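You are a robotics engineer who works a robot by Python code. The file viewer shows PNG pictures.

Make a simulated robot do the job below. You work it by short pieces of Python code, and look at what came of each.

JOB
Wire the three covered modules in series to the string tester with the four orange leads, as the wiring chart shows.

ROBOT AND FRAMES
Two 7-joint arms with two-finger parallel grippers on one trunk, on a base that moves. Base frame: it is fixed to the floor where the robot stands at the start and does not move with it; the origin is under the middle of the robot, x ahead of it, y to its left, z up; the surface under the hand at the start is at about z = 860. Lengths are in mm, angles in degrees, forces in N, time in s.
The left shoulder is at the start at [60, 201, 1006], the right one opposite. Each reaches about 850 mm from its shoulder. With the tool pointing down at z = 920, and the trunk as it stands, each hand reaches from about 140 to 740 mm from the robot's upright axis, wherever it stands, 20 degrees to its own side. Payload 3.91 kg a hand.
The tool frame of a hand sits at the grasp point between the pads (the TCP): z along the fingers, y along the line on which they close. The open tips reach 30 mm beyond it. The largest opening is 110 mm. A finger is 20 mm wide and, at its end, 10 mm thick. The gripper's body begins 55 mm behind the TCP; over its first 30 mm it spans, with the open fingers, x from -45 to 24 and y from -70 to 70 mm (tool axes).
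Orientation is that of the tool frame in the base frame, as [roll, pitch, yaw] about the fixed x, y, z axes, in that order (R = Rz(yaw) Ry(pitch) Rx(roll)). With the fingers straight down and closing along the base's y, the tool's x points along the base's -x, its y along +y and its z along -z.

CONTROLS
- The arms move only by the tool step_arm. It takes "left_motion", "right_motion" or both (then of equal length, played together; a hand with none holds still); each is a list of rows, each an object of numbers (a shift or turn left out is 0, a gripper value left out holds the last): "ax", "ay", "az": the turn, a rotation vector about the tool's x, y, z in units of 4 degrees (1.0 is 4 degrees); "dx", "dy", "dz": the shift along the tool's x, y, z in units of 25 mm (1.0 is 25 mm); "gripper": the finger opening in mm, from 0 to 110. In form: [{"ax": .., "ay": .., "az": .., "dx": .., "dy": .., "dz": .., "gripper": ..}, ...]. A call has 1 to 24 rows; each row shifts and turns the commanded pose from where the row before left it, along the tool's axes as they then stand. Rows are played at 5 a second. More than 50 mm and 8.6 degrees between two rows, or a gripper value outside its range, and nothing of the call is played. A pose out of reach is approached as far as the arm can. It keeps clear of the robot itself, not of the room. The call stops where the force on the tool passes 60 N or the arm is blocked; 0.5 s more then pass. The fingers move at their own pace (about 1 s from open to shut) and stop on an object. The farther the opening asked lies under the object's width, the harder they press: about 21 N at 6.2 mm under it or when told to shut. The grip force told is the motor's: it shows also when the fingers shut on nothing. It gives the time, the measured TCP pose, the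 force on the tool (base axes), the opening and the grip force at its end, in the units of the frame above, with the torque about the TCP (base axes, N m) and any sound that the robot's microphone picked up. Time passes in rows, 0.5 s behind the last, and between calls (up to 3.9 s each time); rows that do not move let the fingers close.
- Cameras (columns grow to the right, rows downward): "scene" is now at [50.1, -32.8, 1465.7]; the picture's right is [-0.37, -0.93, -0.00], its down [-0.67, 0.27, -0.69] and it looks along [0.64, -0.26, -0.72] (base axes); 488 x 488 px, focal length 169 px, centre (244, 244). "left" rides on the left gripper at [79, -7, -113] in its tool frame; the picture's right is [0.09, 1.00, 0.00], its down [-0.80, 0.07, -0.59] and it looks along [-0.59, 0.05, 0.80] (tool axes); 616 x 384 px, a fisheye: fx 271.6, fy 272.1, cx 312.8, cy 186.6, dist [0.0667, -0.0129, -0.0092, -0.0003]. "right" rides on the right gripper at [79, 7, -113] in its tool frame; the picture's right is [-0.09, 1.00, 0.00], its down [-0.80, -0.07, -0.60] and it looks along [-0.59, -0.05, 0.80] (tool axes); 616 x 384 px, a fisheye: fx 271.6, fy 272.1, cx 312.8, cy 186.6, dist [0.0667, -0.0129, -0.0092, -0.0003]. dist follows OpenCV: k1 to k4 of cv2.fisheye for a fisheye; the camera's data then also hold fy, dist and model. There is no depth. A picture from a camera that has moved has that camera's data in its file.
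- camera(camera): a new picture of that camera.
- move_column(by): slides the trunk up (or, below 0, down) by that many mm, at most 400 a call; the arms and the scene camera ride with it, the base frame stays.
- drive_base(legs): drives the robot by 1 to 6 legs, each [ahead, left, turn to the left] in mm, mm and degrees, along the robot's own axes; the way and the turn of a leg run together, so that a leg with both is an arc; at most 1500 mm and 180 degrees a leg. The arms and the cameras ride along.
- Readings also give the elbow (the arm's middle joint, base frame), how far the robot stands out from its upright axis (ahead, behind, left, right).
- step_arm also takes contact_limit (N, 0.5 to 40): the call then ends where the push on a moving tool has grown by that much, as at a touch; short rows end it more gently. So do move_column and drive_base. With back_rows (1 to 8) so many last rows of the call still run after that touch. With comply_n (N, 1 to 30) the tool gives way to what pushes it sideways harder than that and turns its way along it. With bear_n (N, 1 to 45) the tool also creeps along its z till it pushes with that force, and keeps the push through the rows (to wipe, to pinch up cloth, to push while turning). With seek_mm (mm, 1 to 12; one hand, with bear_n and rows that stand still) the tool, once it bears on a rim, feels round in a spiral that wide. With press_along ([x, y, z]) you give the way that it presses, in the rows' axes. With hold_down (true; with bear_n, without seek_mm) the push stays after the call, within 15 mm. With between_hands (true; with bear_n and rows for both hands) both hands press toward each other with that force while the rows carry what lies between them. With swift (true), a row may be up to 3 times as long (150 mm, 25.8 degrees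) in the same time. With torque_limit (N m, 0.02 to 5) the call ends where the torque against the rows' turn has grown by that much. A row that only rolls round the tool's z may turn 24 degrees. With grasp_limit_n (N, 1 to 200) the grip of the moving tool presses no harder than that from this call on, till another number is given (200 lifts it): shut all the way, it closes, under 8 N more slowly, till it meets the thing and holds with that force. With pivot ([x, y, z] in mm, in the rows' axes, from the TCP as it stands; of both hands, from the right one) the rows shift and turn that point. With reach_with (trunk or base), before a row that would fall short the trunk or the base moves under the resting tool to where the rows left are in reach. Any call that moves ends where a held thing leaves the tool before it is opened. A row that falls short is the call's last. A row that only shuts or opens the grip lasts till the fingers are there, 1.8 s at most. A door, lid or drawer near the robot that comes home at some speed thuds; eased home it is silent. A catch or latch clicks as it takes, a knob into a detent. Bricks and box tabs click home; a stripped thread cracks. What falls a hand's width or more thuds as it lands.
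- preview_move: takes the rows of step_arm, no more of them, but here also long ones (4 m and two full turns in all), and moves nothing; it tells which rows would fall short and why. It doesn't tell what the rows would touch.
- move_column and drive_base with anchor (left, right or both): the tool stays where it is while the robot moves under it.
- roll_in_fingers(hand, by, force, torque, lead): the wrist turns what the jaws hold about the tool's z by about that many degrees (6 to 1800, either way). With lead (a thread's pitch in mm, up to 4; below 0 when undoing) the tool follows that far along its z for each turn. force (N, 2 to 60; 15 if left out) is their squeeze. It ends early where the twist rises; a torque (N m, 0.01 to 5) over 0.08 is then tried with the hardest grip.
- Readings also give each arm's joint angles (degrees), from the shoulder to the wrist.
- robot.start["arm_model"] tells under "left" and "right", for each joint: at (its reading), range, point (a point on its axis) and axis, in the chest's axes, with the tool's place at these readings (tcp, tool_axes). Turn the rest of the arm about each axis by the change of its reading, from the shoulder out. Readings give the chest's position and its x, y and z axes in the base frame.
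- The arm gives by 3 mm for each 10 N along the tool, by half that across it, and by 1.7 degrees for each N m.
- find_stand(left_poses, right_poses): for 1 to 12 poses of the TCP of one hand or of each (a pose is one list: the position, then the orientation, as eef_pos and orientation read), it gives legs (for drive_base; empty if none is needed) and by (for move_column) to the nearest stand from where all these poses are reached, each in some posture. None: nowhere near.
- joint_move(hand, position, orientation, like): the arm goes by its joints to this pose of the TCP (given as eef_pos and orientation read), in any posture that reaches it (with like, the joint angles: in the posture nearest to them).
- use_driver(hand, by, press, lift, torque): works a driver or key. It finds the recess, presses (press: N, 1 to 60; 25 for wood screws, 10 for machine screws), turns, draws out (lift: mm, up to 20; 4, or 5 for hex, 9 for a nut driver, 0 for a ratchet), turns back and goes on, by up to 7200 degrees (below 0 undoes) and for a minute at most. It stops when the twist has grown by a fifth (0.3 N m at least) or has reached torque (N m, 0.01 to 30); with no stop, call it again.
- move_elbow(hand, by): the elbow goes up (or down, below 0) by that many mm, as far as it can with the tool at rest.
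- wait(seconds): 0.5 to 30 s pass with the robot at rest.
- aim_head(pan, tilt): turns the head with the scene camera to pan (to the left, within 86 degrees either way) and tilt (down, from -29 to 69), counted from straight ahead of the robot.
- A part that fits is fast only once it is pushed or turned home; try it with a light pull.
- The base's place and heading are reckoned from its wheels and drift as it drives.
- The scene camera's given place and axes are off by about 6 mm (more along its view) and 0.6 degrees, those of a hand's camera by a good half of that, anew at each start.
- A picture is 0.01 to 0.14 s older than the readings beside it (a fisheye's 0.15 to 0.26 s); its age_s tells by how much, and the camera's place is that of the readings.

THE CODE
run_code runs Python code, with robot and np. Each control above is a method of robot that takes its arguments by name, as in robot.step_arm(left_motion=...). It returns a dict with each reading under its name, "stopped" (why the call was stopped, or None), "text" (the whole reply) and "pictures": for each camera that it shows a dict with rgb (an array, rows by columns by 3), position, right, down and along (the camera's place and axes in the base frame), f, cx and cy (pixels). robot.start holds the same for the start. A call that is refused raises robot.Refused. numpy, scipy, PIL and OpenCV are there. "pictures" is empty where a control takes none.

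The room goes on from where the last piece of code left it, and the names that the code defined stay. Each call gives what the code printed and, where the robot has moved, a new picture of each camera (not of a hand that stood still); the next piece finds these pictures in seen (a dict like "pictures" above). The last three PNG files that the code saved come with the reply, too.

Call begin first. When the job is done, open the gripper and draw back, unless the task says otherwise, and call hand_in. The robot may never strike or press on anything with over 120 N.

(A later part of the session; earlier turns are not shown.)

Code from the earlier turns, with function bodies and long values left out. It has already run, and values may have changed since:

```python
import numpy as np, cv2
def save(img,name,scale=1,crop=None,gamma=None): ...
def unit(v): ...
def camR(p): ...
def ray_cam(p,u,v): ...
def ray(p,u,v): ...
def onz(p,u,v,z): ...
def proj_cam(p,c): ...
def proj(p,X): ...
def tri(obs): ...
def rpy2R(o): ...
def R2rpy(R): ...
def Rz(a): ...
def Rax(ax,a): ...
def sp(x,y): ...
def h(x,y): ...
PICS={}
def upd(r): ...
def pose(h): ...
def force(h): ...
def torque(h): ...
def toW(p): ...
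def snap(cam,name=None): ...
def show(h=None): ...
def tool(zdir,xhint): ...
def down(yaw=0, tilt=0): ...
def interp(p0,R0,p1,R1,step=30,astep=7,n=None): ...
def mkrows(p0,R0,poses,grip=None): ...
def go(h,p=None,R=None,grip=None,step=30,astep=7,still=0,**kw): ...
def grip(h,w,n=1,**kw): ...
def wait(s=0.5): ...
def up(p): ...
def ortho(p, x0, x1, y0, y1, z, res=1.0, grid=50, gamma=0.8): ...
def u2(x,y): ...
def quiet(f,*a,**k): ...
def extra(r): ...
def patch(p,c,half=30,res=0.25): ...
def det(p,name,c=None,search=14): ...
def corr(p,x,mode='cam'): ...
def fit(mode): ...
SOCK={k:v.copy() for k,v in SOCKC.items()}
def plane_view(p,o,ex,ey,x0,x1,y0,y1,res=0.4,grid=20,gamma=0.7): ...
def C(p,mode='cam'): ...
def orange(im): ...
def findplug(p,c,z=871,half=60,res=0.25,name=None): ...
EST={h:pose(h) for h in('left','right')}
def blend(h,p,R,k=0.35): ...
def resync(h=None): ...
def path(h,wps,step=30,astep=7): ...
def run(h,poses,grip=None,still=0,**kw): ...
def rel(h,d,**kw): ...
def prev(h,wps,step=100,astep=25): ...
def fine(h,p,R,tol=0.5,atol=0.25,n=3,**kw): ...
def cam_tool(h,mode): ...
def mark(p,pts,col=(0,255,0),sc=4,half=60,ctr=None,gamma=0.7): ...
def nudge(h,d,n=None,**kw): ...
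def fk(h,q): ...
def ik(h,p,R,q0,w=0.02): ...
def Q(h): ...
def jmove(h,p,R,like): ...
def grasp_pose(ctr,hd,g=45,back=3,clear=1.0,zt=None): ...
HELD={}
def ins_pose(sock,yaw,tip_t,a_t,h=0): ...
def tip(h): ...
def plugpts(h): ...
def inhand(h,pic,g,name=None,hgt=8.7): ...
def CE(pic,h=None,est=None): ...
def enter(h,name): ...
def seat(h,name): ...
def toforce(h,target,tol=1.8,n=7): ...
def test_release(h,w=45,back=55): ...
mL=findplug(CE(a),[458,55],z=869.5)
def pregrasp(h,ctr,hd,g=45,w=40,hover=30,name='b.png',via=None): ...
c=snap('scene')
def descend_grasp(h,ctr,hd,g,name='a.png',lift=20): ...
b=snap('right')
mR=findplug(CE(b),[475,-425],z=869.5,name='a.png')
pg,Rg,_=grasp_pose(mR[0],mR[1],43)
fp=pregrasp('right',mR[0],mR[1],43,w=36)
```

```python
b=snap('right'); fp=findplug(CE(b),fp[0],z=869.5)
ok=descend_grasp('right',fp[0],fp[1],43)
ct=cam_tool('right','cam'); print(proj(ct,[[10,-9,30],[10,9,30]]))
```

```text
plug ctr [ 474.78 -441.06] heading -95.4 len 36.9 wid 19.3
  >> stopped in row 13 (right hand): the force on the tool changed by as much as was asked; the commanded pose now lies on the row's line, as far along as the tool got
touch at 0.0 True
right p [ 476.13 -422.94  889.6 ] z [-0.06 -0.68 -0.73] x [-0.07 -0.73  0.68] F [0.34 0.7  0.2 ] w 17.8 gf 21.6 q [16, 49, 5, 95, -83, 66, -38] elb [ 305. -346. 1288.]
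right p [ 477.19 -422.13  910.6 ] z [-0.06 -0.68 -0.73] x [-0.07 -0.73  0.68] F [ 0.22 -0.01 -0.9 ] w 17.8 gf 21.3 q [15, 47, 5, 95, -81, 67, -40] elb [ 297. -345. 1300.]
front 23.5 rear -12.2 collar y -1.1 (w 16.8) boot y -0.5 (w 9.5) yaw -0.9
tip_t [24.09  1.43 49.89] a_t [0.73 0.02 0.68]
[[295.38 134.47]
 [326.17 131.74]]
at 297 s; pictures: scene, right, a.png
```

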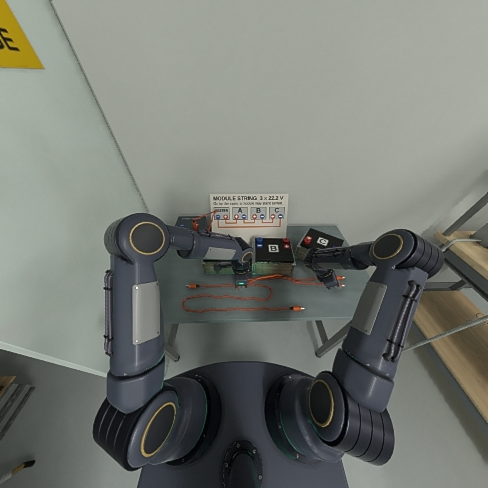

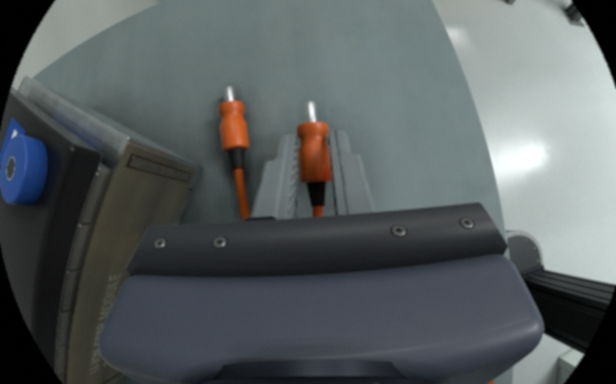

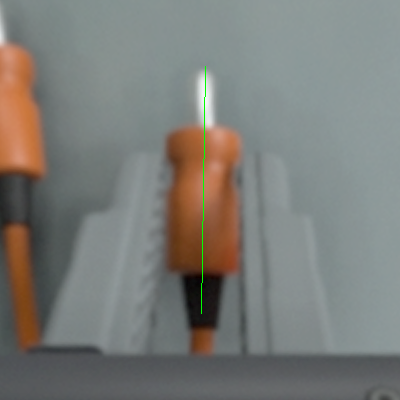

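```python
def go2(L,Rr,step=12,astep=4,gl=None,gr=None,**kw):
    tg={'left':L,'right':Rr}; n=1; ps={}
    for h in tg:
        p,R=tg[h]; p=EST[h][0] if p is None else np.array(p,float); R=EST[h][1] if R is None else R; tg[h]=(p,R)
        n=max(n,len(interp(*EST[h],p,R,step,astep)))
    rows={h:mkrows(*EST[h],interp(*EST[h],*tg[h],n=n),gl if h=='left' else gr) for h in tg}
    for i in range(0,n,24):
        r=upd(robot.step_arm(left_motion=rows['left'][i:i+24],right_motion=rows['right'][i:i+24],**kw)); extra(r)
        if r['stopped']: resync(); return r
    for h in tg: blend(h,*tg[h])
    return r
def scene(name='c.png',crop=(140,160,380,340),sc=5):
    c=snap('scene'); save(c['rgb'],name,sc,crop=crop,gamma=0.8); return c
r=go2(([455,-5,965],down(-88,0)),([465,-385,965],down(86,0)),contact_limit=8)
if not r['stopped']: r=go2(([470,-30,1070],down(-60,15)),([470,-350,1070],down(55,15)),contact_limit=8)
show(); scene();
```

```text
left p [ 470.3   -29.48 1070.4 ] z [ 0.13 -0.23 -0.97] x [-0.48  0.84 -0.26] F [-0.31  0.19  0.5 ] w 17.7 gf 20.8 q [-20, 35, 15, 92, -23, 53, -15] elb [ 245.  231. 1385.]
right p [ 470.47 -350.88 1070.6 ] z [ 0.14  0.21 -0.97] x [-0.55 -0.8  -0.25] F [-0.47 -0.65 -0.3 ] w 17.8 gf 20.5 q [40, 20, 29, 91, -17, 63, -63] elb [ 145. -380. 1378.]
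at 306 s; pictures: scene, right, left, c.png
```

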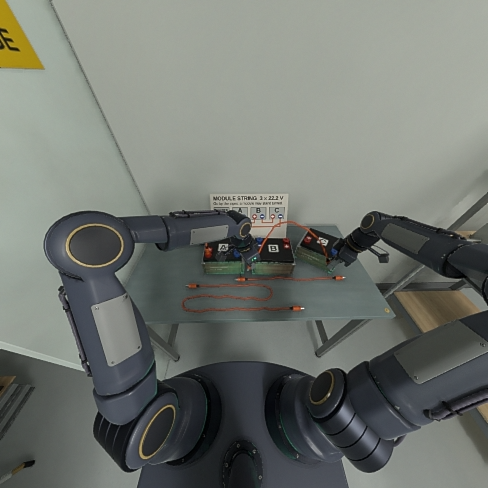

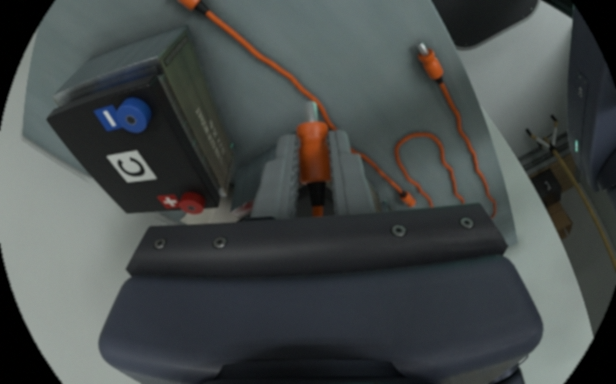

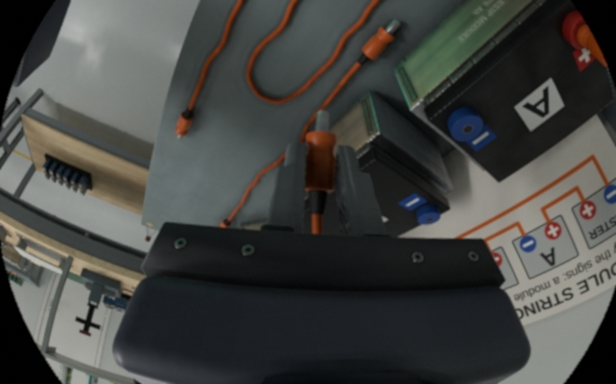

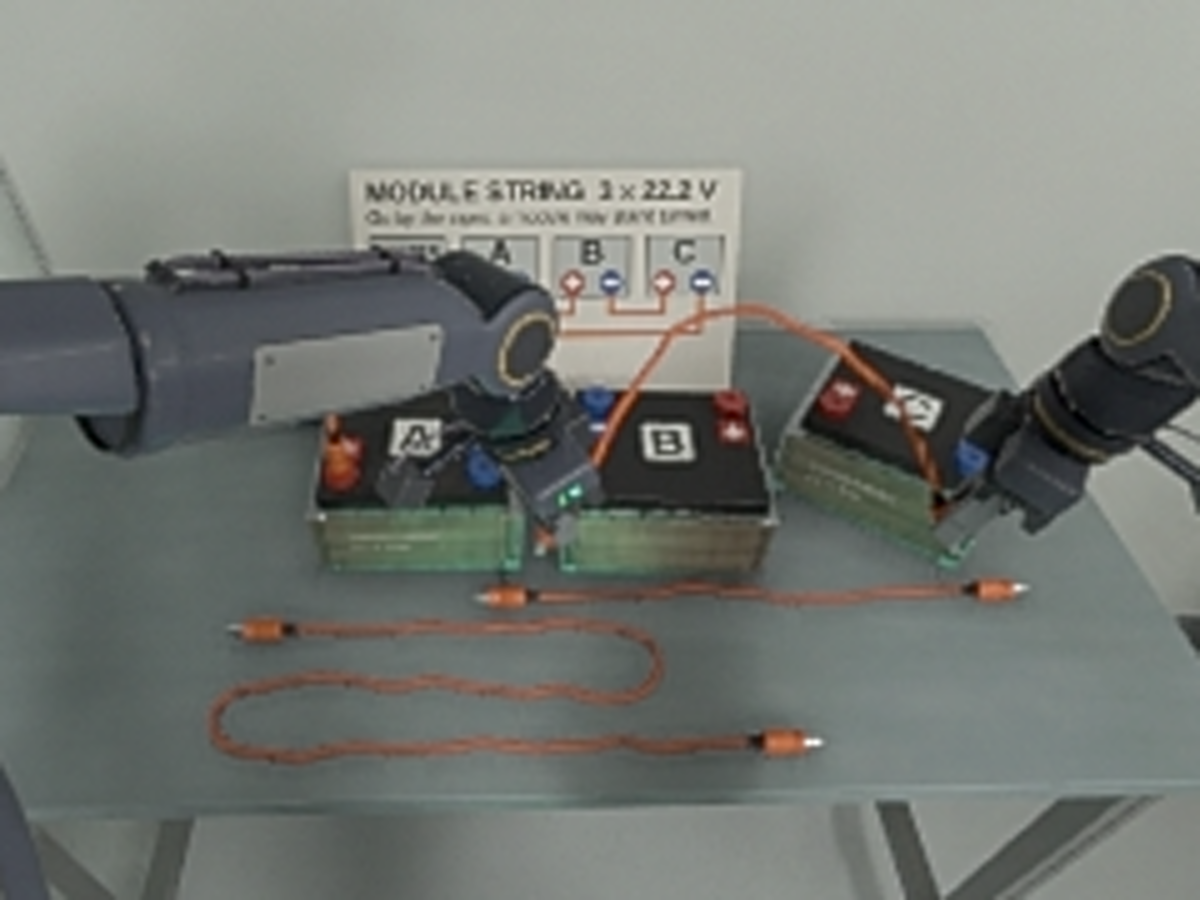

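```python
c=PICS['s1']
print('chart TL',tri([(c,140+349/5,160+170/5),(C(PICS['l4']),*u2(970,255)),(C(PICS['r3']),*u2(113,185))]))
print('chart line corner',tri([(C(PICS['l4']),*u2(986,630)),(C(PICS['r3']),*u2(163,394)),(C(PICS['l3']),*u2(648,356))]))
pL,RL=ins_pose(SOCK['B-'],-20,*HELD['left'],30); pR,RR=ins_pose(SOCK['C+'],12,*HELD['right'],30)
prev('left',[(pL-[60,0,-10],RL),(pL,RL),(pL-[0,0,55],RL)],60,15); prev('right',[(pR-[60,0,-10],RR),(pR,RR),(pR-[0,0,55],RR)],60,15)
r=go2((pL-[60,-10,-10],RL),(pR-[60,10,-10],RR),contact_limit=8)
show(); scene();
```

```text
chart TL (array([ 880.54,  173.33, 1121.  ]), [array([ 0.4, -0.7]), array([ 1.1, -2.3]), array([ 1.3, -0.8])])
chart line corner (array([796.4 , 130.64, 968.77]), [array([-0.4, -0.2]), array([-0.2,  0.7]), array([ 0.6, -0.7])])
7 rows: every row is in reach
7 rows: every row is in reach
left p [ 604.51  -69.38 1078.7 ] z [ 0.69 -0.25 -0.68] x [-0.64  0.23 -0.73] F [-0.81 -0.15 -0.3 ] w 17.7 gf 21.0 q [-46, 46, -22, 87, -36, 14, 40] elb [ 230.  114. 1384.]
right p [ 595.66 -344.06 1077.2 ] z [ 0.71  0.14 -0.68] x [-0.67 -0.15 -0.73] F [ 0.66 -0.25 -0.6 ] w 17.8 gf 20.8 q [34, 24, 23, 95, -9, 16, -30] elb [ 172. -381. 1369.]
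at 312 s; pictures: scene, right, left, c.png
```

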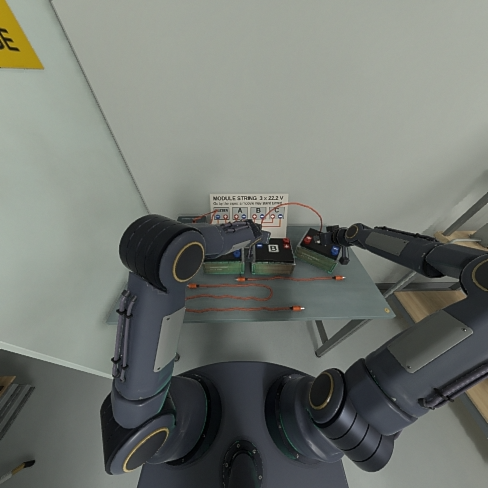

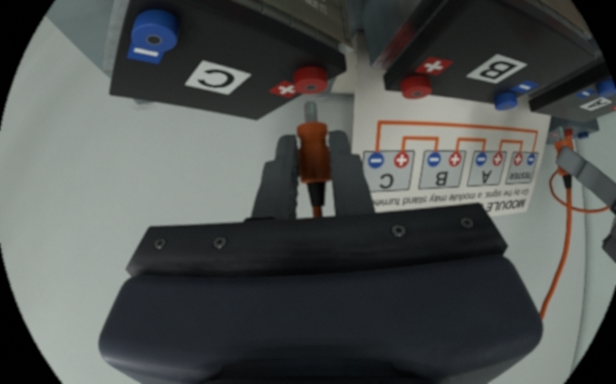

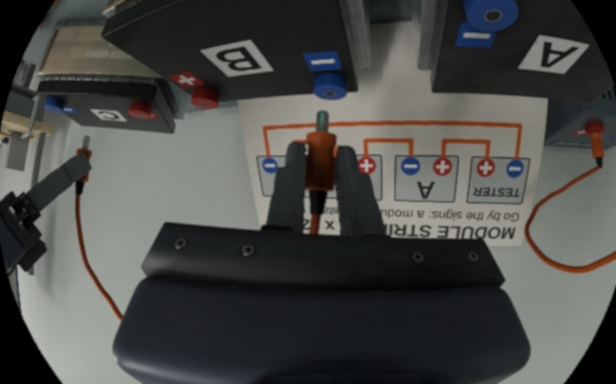

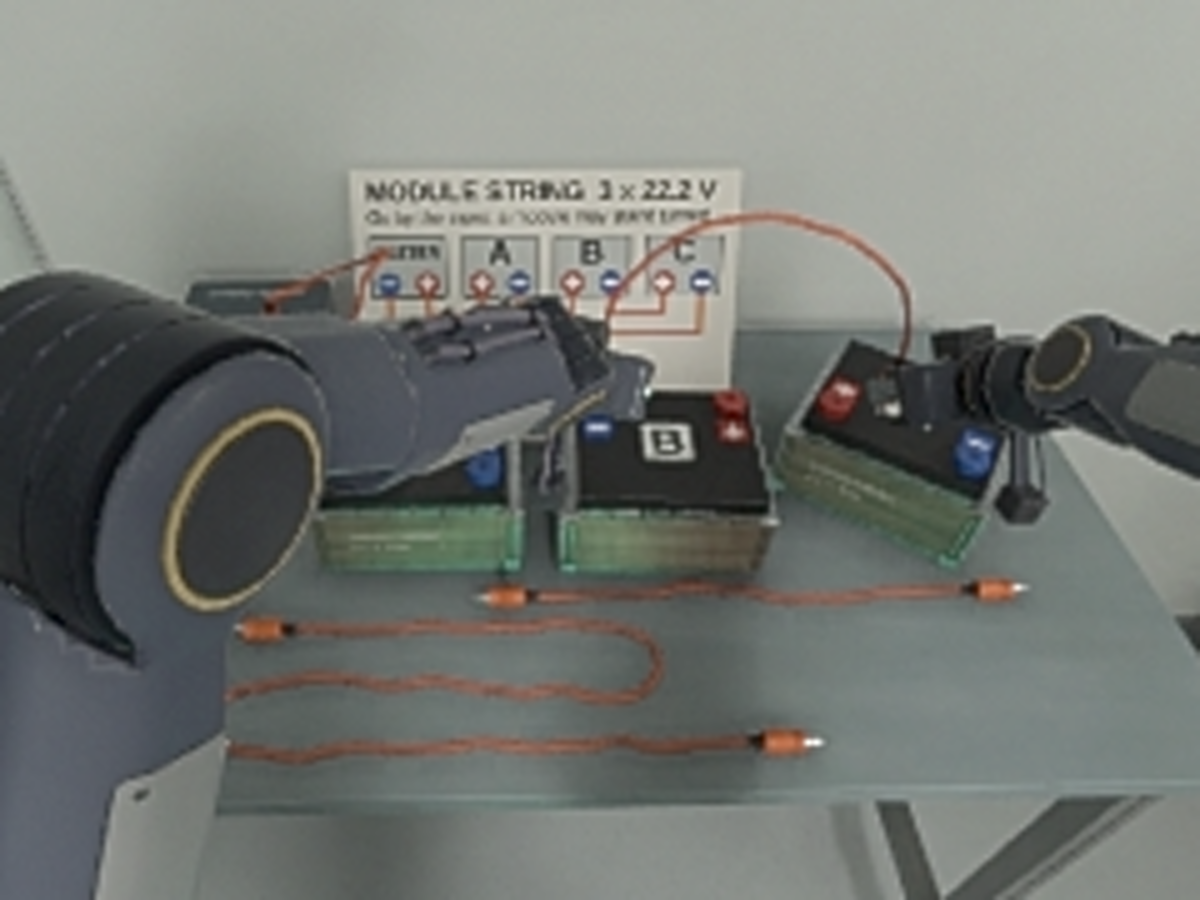

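```python
pL,RL=ins_pose(SOCK['B-'],-20,*HELD['left'],12); pR,RR=ins_pose(SOCK['C+'],12,*HELD['right'],12)
r=go2((pL+[0,0,18],RL),(pR+[0,0,18],RR),contact_limit=8)
for i in range(3): go2((pL,RL),(pR,RR),step=6)
wait(); show()
a=snap('left','h3'); b=snap('right','h3r')
for h,x,k in(('left',a,'B-'),('right',b,'C+')):
    d=det(CE(x),k); print(h,d and(d[1],d[3]-SOCK[k]),'tip',plugpts(h)[0]-SOCK[k])
save(np.vstack([np.hstack([mark(CE(a),plugpts('left')+[SOCK['B-']],sc=5),mark(CE(b),plugpts('right')+[SOCK['C+']],sc=5)]),np.hstack([mark(CE(b),plugpts('left')+[SOCK['B-']],sc=6,half=50),mark(CE(a),plugpts('right')+[SOCK['C+']],sc=6,half=50)])]),'a.png')
```

```text
left p [ 663.07  -80.25 1048.3 ] z [ 0.68 -0.25 -0.68] x [-0.64  0.24 -0.73] F [ 0.27  0.12 -0.5 ] w 17.7 gf 20.9 q [-36, 55, -15, 74, -34, 16, 34] elb [ 285.  112. 1343.]
right p [ 655.23 -333.84 1048.2 ] z [ 0.72  0.14 -0.68] x [-0.66 -0.16 -0.73] F [-0.21  0.46  0.4 ] w 17.8 gf 21.1 q [26, 34, 17, 85, -13, 16, -26] elb [ 229. -377. 1337.]
left (0.9155792593955994, array([ 4.25, -1.25,  0.  ])) tip [-0.34  0.34 11.3 ]
right (0.945888102054596, array([2.  , 1.25, 0.  ])) tip [-0.06 -0.44 11.83]
at 318 s; pictures: scene, right, left, a.png
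```

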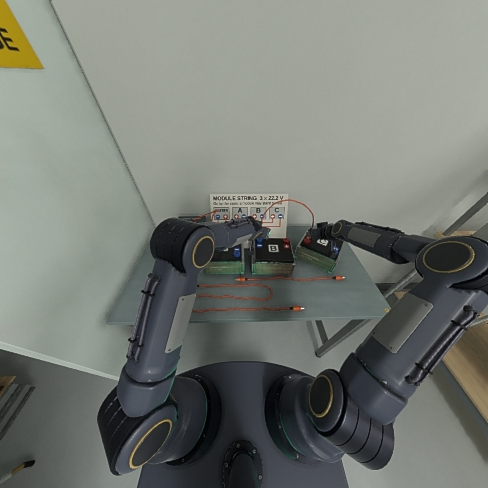

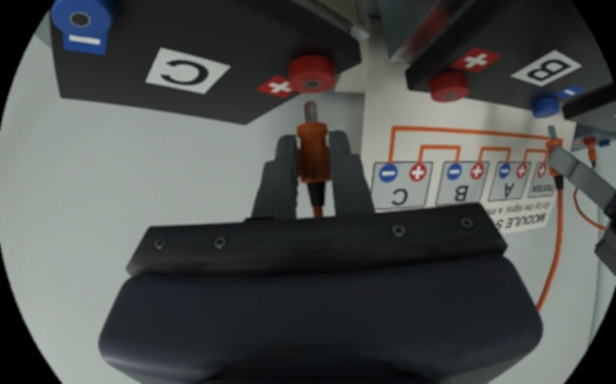

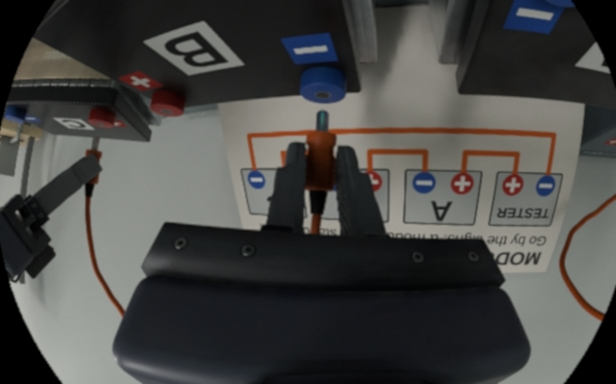

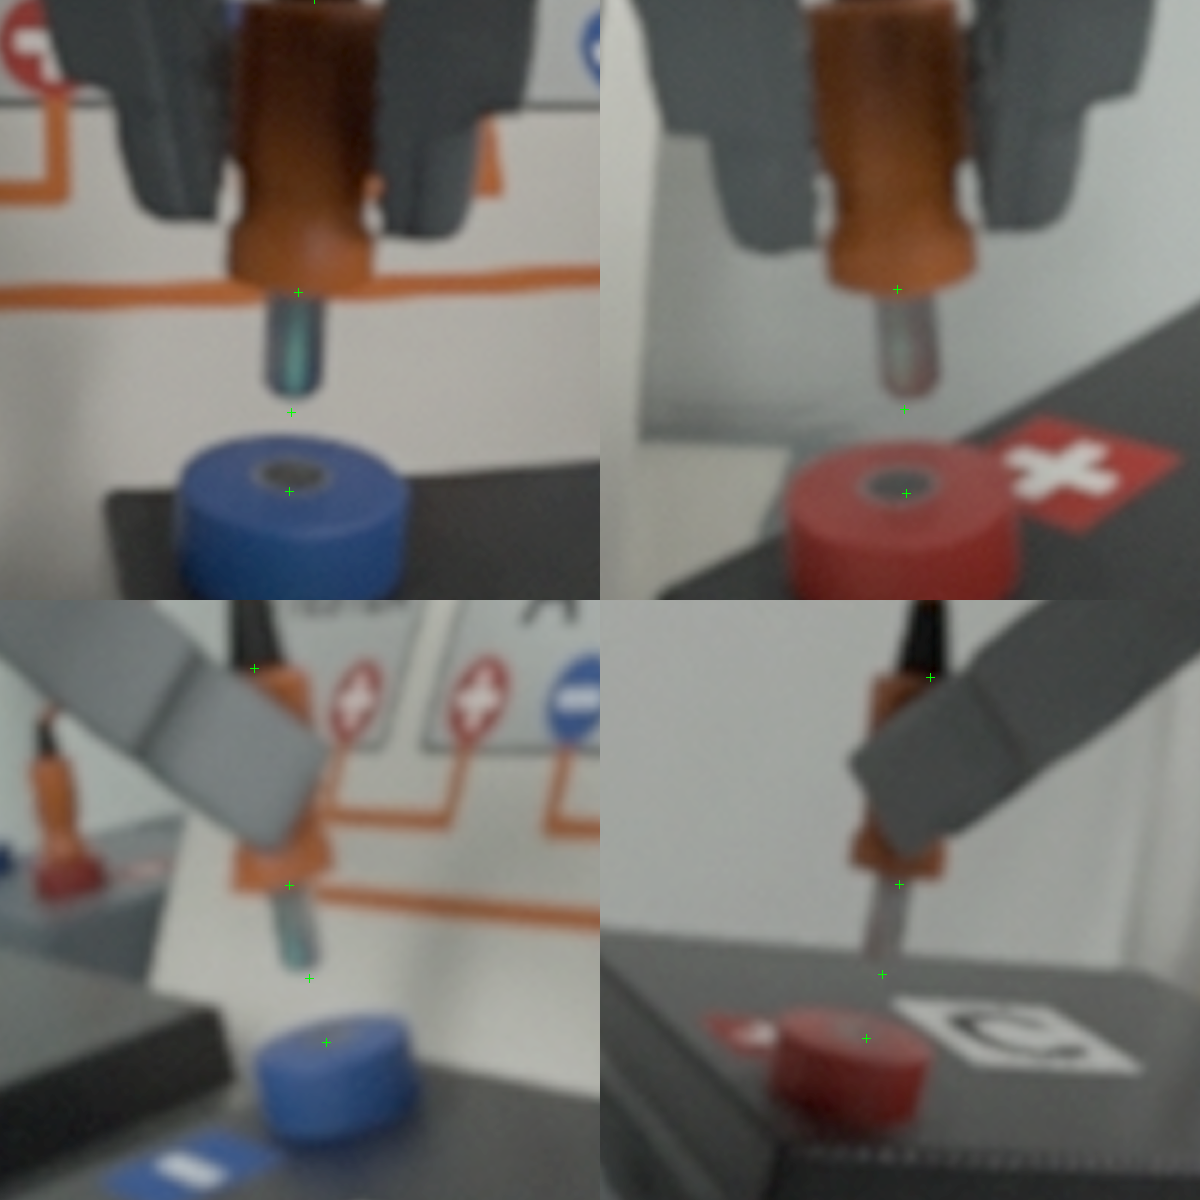

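```python
A_,B_=CE(a),CE(b)
def tri_off(X,offs):
    return tri([(p,*(proj(p,X)-np.array(o)/sc)) for p,o,sc in offs])
tl=tri_off(plugpts('left')[0],[(A_,(3,-12),5),(B_,(-9,-8),6)]); sl=tri_off(SOCK['B-'],[(A_,(3,-16),5),(B_,(9,-10),6)])
tr=tri_off(plugpts('right')[0],[(B_,(7,-10),5),(A_,(-2,-14),6)]); sr=tri_off(SOCK['C+'],[(B_,(-7,-8),5),(A_,(-8,-11),6)])
dL=sl[0]-tl[0]; dR=sr[0]-tr[0]; print(dL,dR,tl[1],sl[1],tr[1],sr[1])
dL[2]=-6; dR[2]=-6
go2((EST['left'][0]+dL,None),(EST['right'][0]+dR,None),step=2); wait()
a=snap('left','h4'); b=snap('right','h4r')
save(np.vstack([np.hstack([mark(CE(a),plugpts('left')[:2]+[SOCK['B-']],sc=8,half=37),mark(CE(b),plugpts('right')[:2]+[SOCK['C+']],sc=8,half=37)]),np.hstack([mark(CE(b),plugpts('left')[:2]+[SOCK['B-']],sc=8,half=37),mark(CE(a),plugpts('right')[:2]+[SOCK['C+']],sc=8,half=37)])]),'a.png')
```

```text
[  3.58  -1.22 -12.01] [  0.23   2.25 -12.22] [array([-0. , -0.3]), array([-0. ,  0.2])] [array([-0., -0.]), array([-0.,  0.])] [array([-0.,  1.]), array([-0.1, -0.6])] [array([-0.,  1.]), array([-0.1, -0.6])]
at 319 s; pictures: scene, right, left, a.png
```

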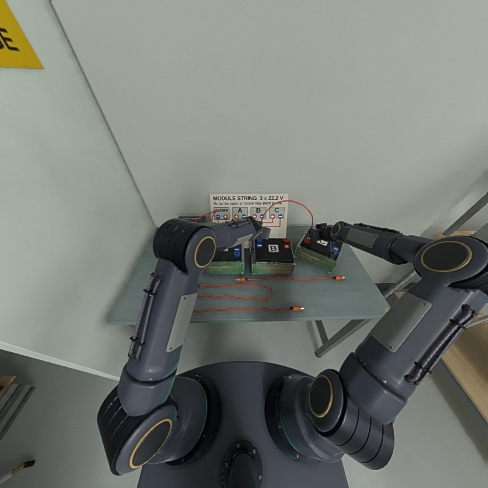

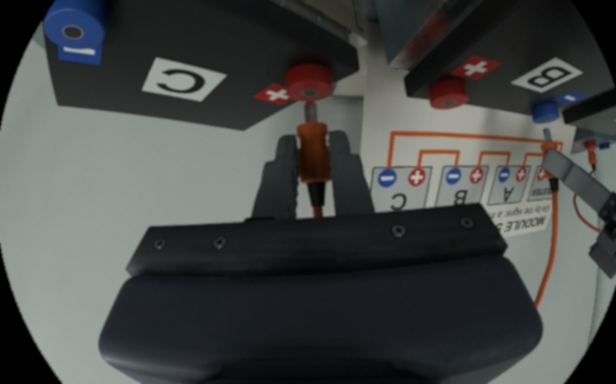

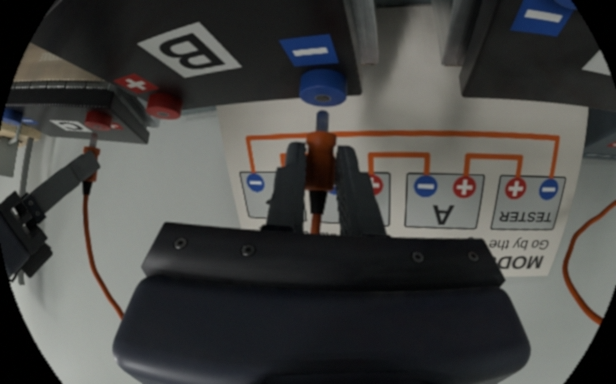

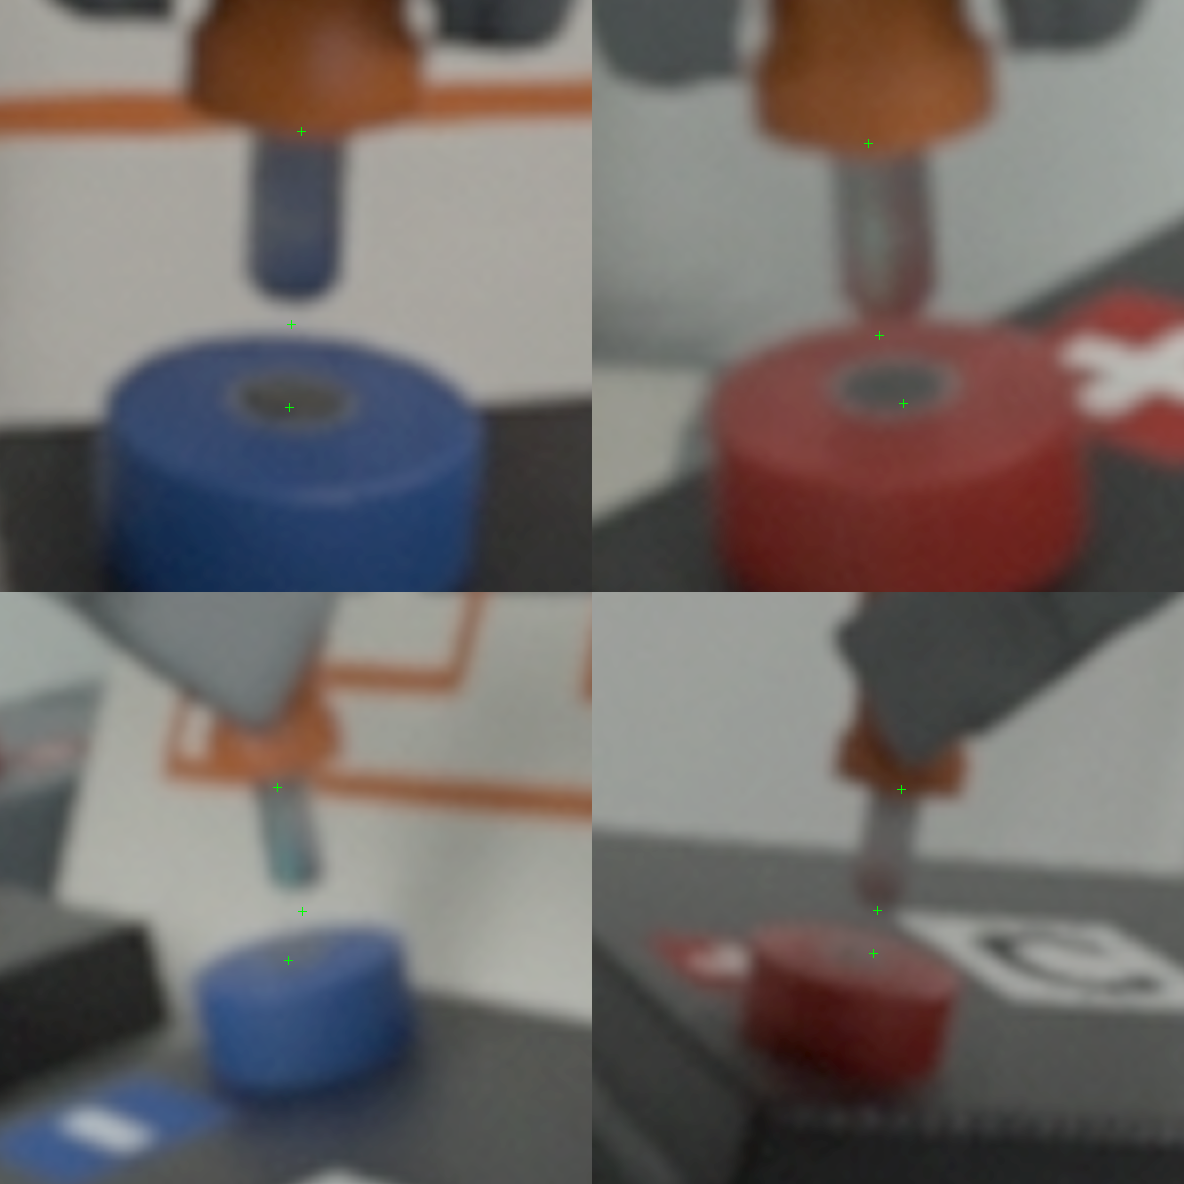

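```python
def seat(h,name):
    S=SOCK[name]; t0=tip(h)[2]-S[2]
    r=nudge(h,[0,0,-(t0+24)],n=min(24,int(t0+24)),contact_limit=25)
    snapd='snap' in r['text']; r=wait(); snapd|='snap' in r['text']
    print('pushed',tip(h)-S,force(h))
    for i in range(3):
        if snapd or force(h)[2]>28: break
        r=nudge(h,[0,0,-3],n=6,contact_limit=10); snapd|='snap' in r['text']; r=wait(); snapd|='snap' in r['text']
        print('pushed',tip(h)-S,force(h))
    return snapd
go2((EST['left'][0]+[-0.4,0,0],None),(EST['right'][0]+[2.1,0.4,0],None),step=2)
z=enter('left','B-')
if z<-4:
    print('snap',seat('left','B-')); toforce('left',3)
z=enter('right','C+')
if z<-4:
    print('snap',seat('right','C+')); toforce('right',3)
a=snap('left','i7'); b=snap('right','i7r')
save(np.hstack([mark(CE(a),[SOCK['B-']],sc=6,half=50),mark(CE(b),[SOCK['C+']],sc=6,half=50)]),'a.png')
```

```text
>> stopped in row 12 (left hand): the force on the tool changed by as much as was asked; the commanded pose now lies on the row's line, as far along as the tool got
entered [ 5.17 -1.63 -2.16] [ 0.34 -0.51 -0.3 ]
  >> stopped in row 16 (right hand): the force on the tool changed by as much as was asked; the commanded pose now lies on the row's line, as far along as the tool got
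entered [ 0.63  1.37 -6.91] [-0.76 -0.01  0.2 ]
pushed [  0.54   2.8  -14.56] [-5.56 -1.3  17.8 ]
  >> heard: snap
pushed [  0.95   0.94 -17.56] [-3.61 -0.75 15.1 ]
snap True
F [-1.17  0.9   3.2 ] tipz 967.5
at 336 s; pictures: scene, right, left, a.png
```

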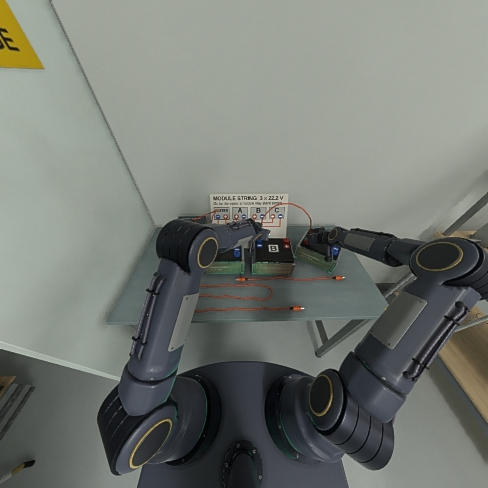

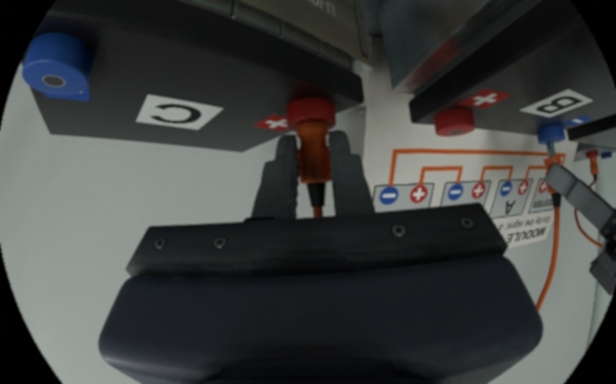

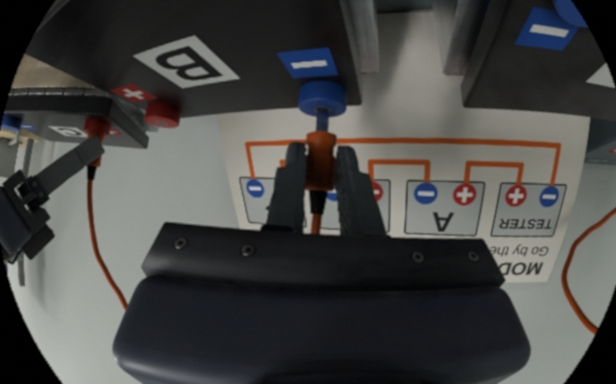

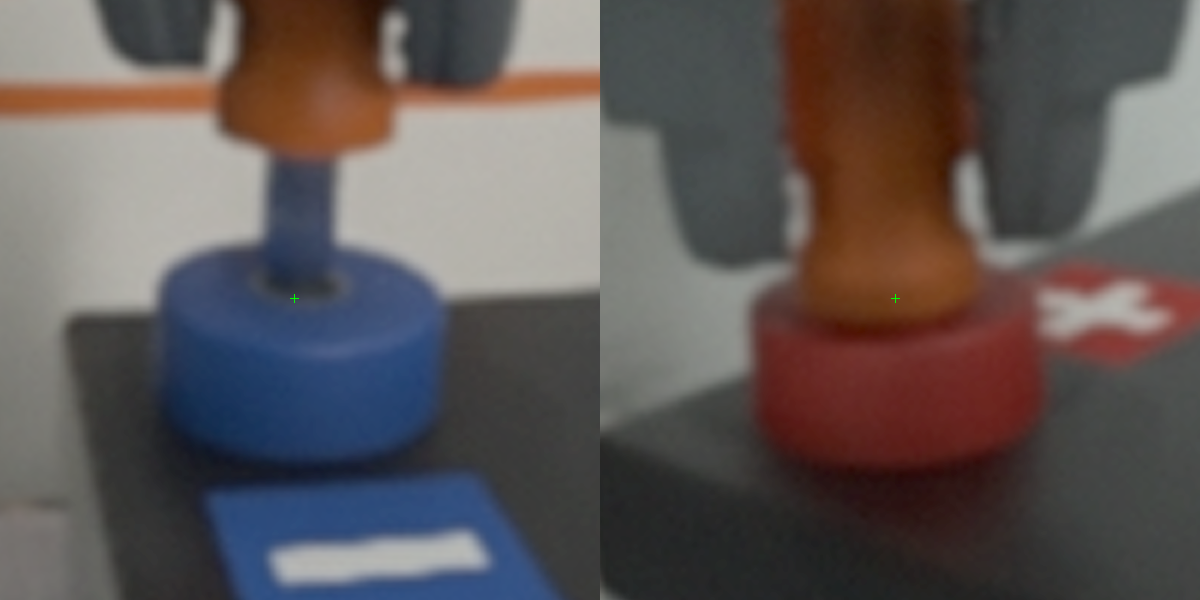

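```python
nudge('left',[0,0,2.5]); nudge('left',[-2.0,0.7,0]); print(tip('left')-SOCK['B-'])
z=enter('left','B-')
if z<-4:
    print('snap',seat('left','B-')); toforce('left',3)
a=snap('left','i8'); b=snap('right','i8r')
save(np.hstack([mark(CE(a),[SOCK['B-']],sc=6,half=50),mark(CE(b),[SOCK['B-']],sc=10,half=30)]),'a.png')
```

```text
[2.02 0.16 0.97]
  >> stopped in row 11 (left hand): the force on the tool changed by as much as was asked; the commanded pose now lies on the row's line, as far along as the tool got
entered [ 1.33  0.01 -6.76] [-0.39 -0.83 -0.2 ]
pushed [  3.24  -0.27 -12.44] [-5.8   0.45 16.9 ]
  >> heard: snap
pushed [  2.79  -0.46 -18.14] [-3.95  1.95 14.1 ]
snap True
F [-2.03 -0.37  4.4 ] tipz 967.0
at 350 s; pictures: scene, left, a.png
```

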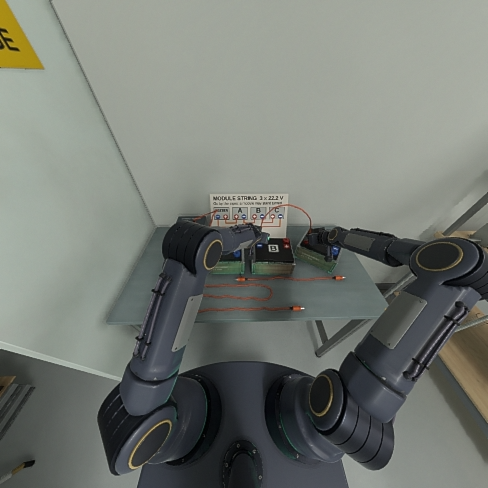

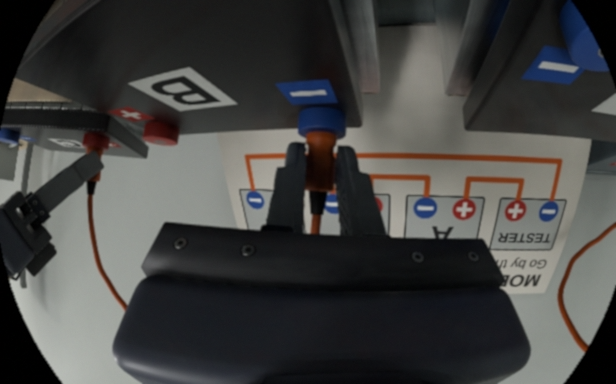

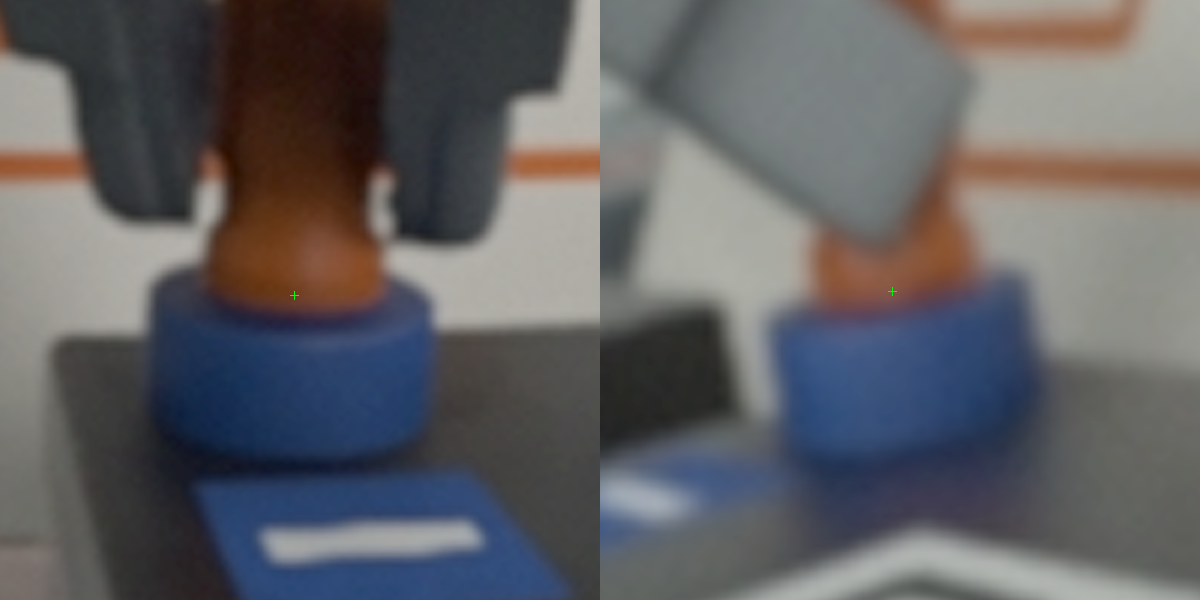

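```python
test_release('left'); test_release('right')
a=snap('left','i9'); b=snap('right','i9r')
save(np.hstack([mark(CE(a),[SOCK['B-'],SOCK['B-']+[0,0,35]],sc=6,half=50),mark(CE(b),[SOCK['C+'],SOCK['C+']+[0,0,35]],sc=6,half=50)]),'a.png')
go2(([540,0,1110],down(-30,25)),([520,-370,1110],down(10,25)),step=20)
go2(([420,200,1110],down(-20,0)),([430,-400,1110],down(0,0)),step=25,gl=110,gr=110); wait(); show(); scene();
```

```text
F [ 0.35 -3.68 -3.7 ] tipz 966.9
F [-4.79 -0.08 10.  ] tipz 966.9
F [-0.27 -2.32  2.2 ] tipz 966.9
left p [ 629.53  -65.99 1055.5 ] z [ 0.69 -0.25 -0.68] x [-0.63  0.24 -0.73] F [-0.99 -0.23  0.7 ] w 44.5 gf 0.0 q [-42, 50, -21, 84, -34, 12, 36] elb [ 256.  111. 1367.]
F [-1.2   0.23 -5.6 ] tipz 967.6
F [-4.33  0.35  9.4 ] tipz 967.5
F [-2.88 -0.42  2.9 ] tipz 967.5
right p [ 614.51 -338.18 1054.5 ] z [ 0.72  0.14 -0.67] x [-0.66 -0.15 -0.74] F [-0.26  0.1   0.4 ] w 44.7 gf 0.1 q [32, 29, 21, 93, -12, 13, -29] elb [ 195. -384. 1350.]
left p [ 419.66  199.8  1110.8 ] z [-0.  0. -1.] x [-0.94  0.34  0.  ] F [ 0.09  0.04 -0.9 ] w 110.4 gf 0.2 q [-15, 14, -4, 101, -20, 71, -1] elb [ 139.  292. 1417.]
right p [ 430.57 -399.07 1108.  ] z [-0.  0. -1.] x [-1.   -0.01  0.  ] F [-0.21 -0.75  0.6 ] w 109.9 gf 0.1 q [23, 14, 8, 88, -22, 74, -11] elb [ 133. -344. 1399.]
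at 380 s; pictures: scene, right, left, a.png, c.png
```

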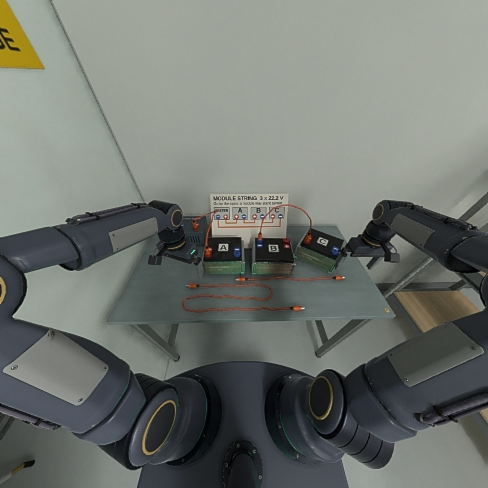

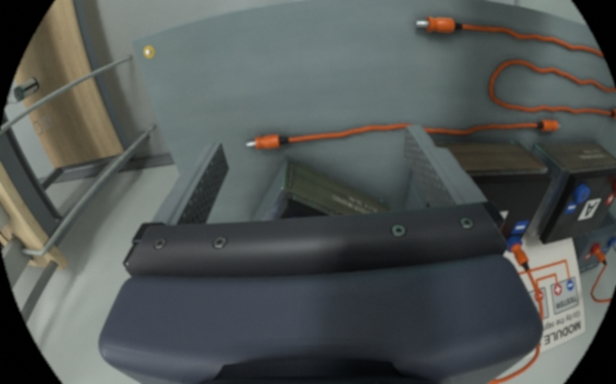

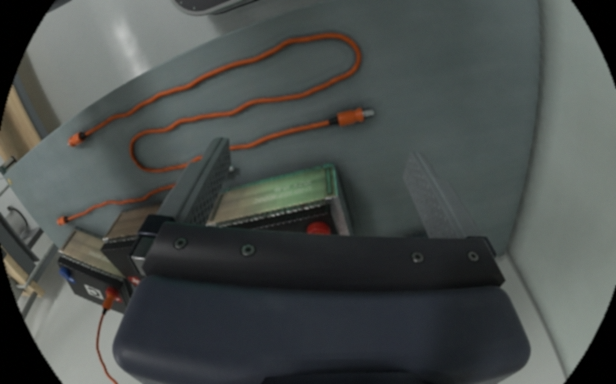

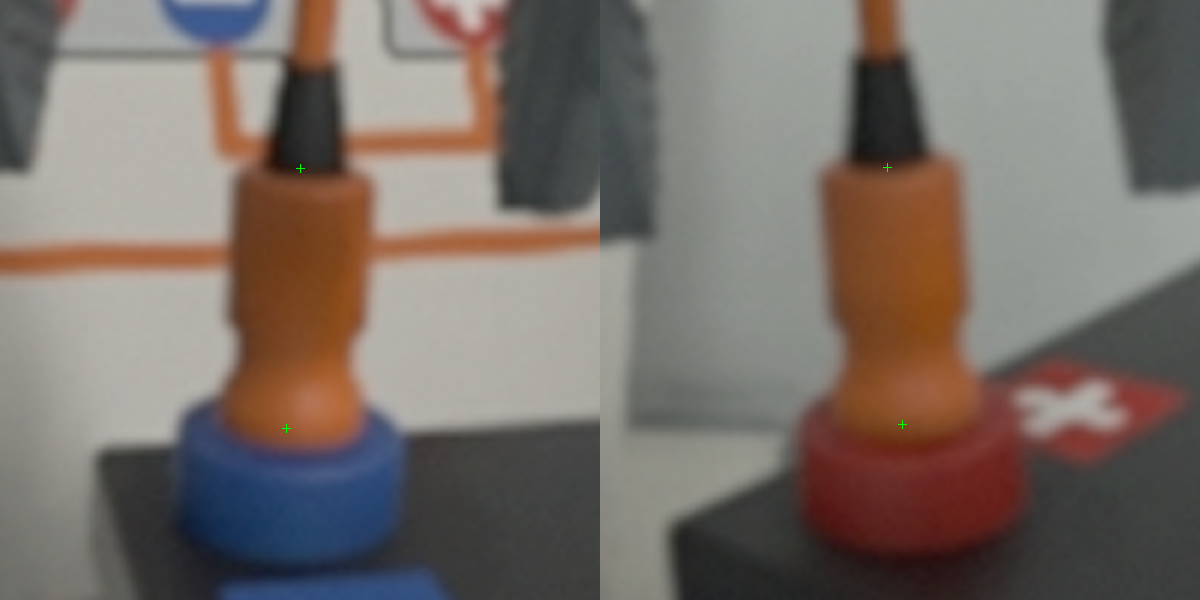

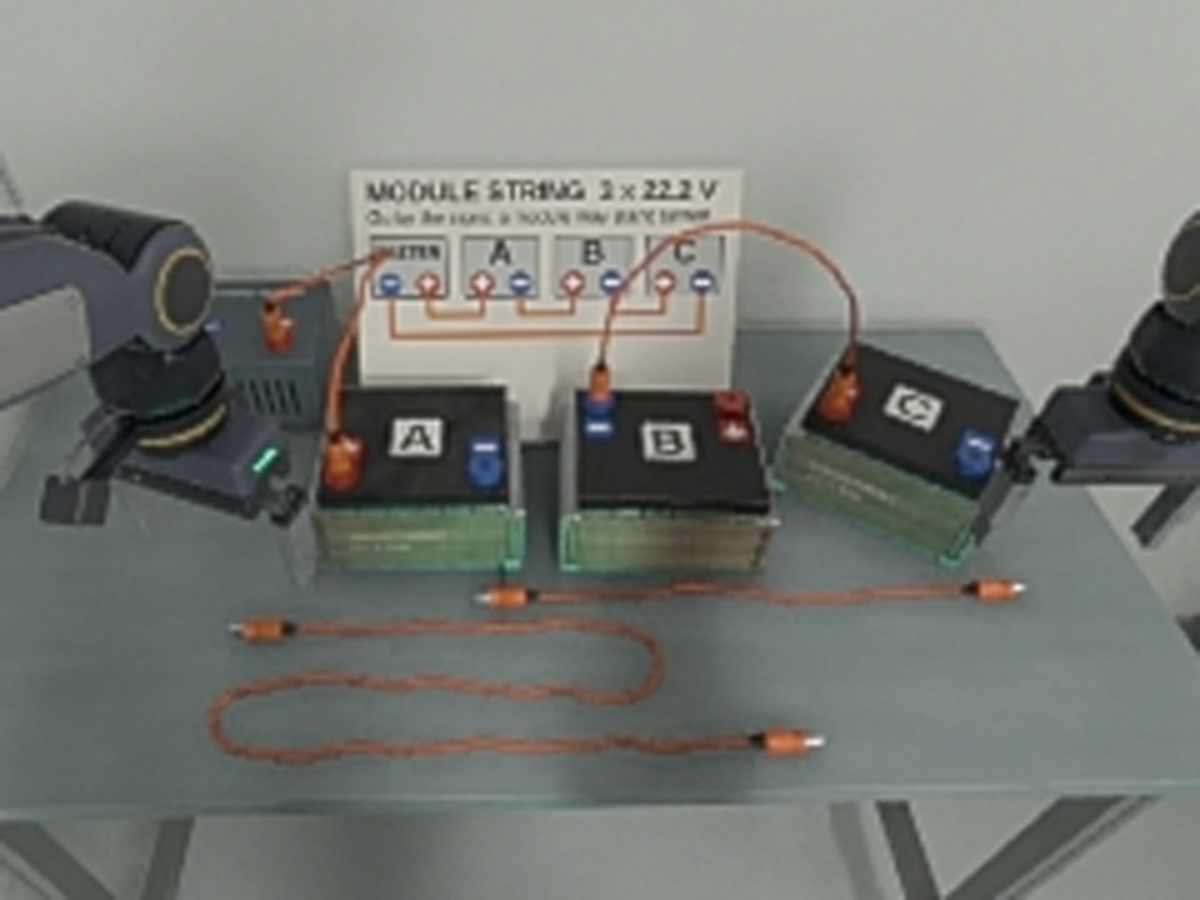

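```python
go2(([440,-20,1090],down(-10,0)),([430,-380,1080],down(60,30)),step=25)
go2(([500,-30,1060],down(0,0)),([470,-330,1020],down(90,50)),step=20); wait()
a=snap('left','gap1'); 
go('left',[440,-30,1060],down(-45,0),grip=20); go('left',[510,-33,1010],down(-90,0)); wait(); show()
a2=snap('left','gap2'); b=snap('right','gap2r')
save(np.hstack([ortho(CE(a,est=(a['tcp'],a['R'])),480,640,-110,50,z,0.27,grid=20) for z in(862,965)]),'a.png')
save(up(b),'b.png',3,crop=(140,100,480,384),gamma=0.7)
findplug(CE(a2),[523,3],z=869.5,name='c.png')
```

```text
left p [ 510.23  -31.42 1010.4 ] z [ 0. -0. -1.] x [0.01 1.   0.  ] F [-0.83  0.61 -0.1 ] w 19.9 gf 0.0 q [-20, 52, 16, 75, -32, 68, -43] elb [ 311.  186. 1332.]
right p [ 471.8  -329.76 1021.9 ] z [-0.    0.77 -0.64] x [ 0.   -0.64 -0.77] F [0.41 0.07 0.6 ] w 109.9 gf 0.0 q [46, 38, 24, 79, 13, 79, -119] elb [ 200. -434. 1307.]
plug ctr [522.95   1.27] heading 91.0 len 36.8 wid 19.3
at 391 s; pictures: scene, right, left, a.png, b.png, c.png
```

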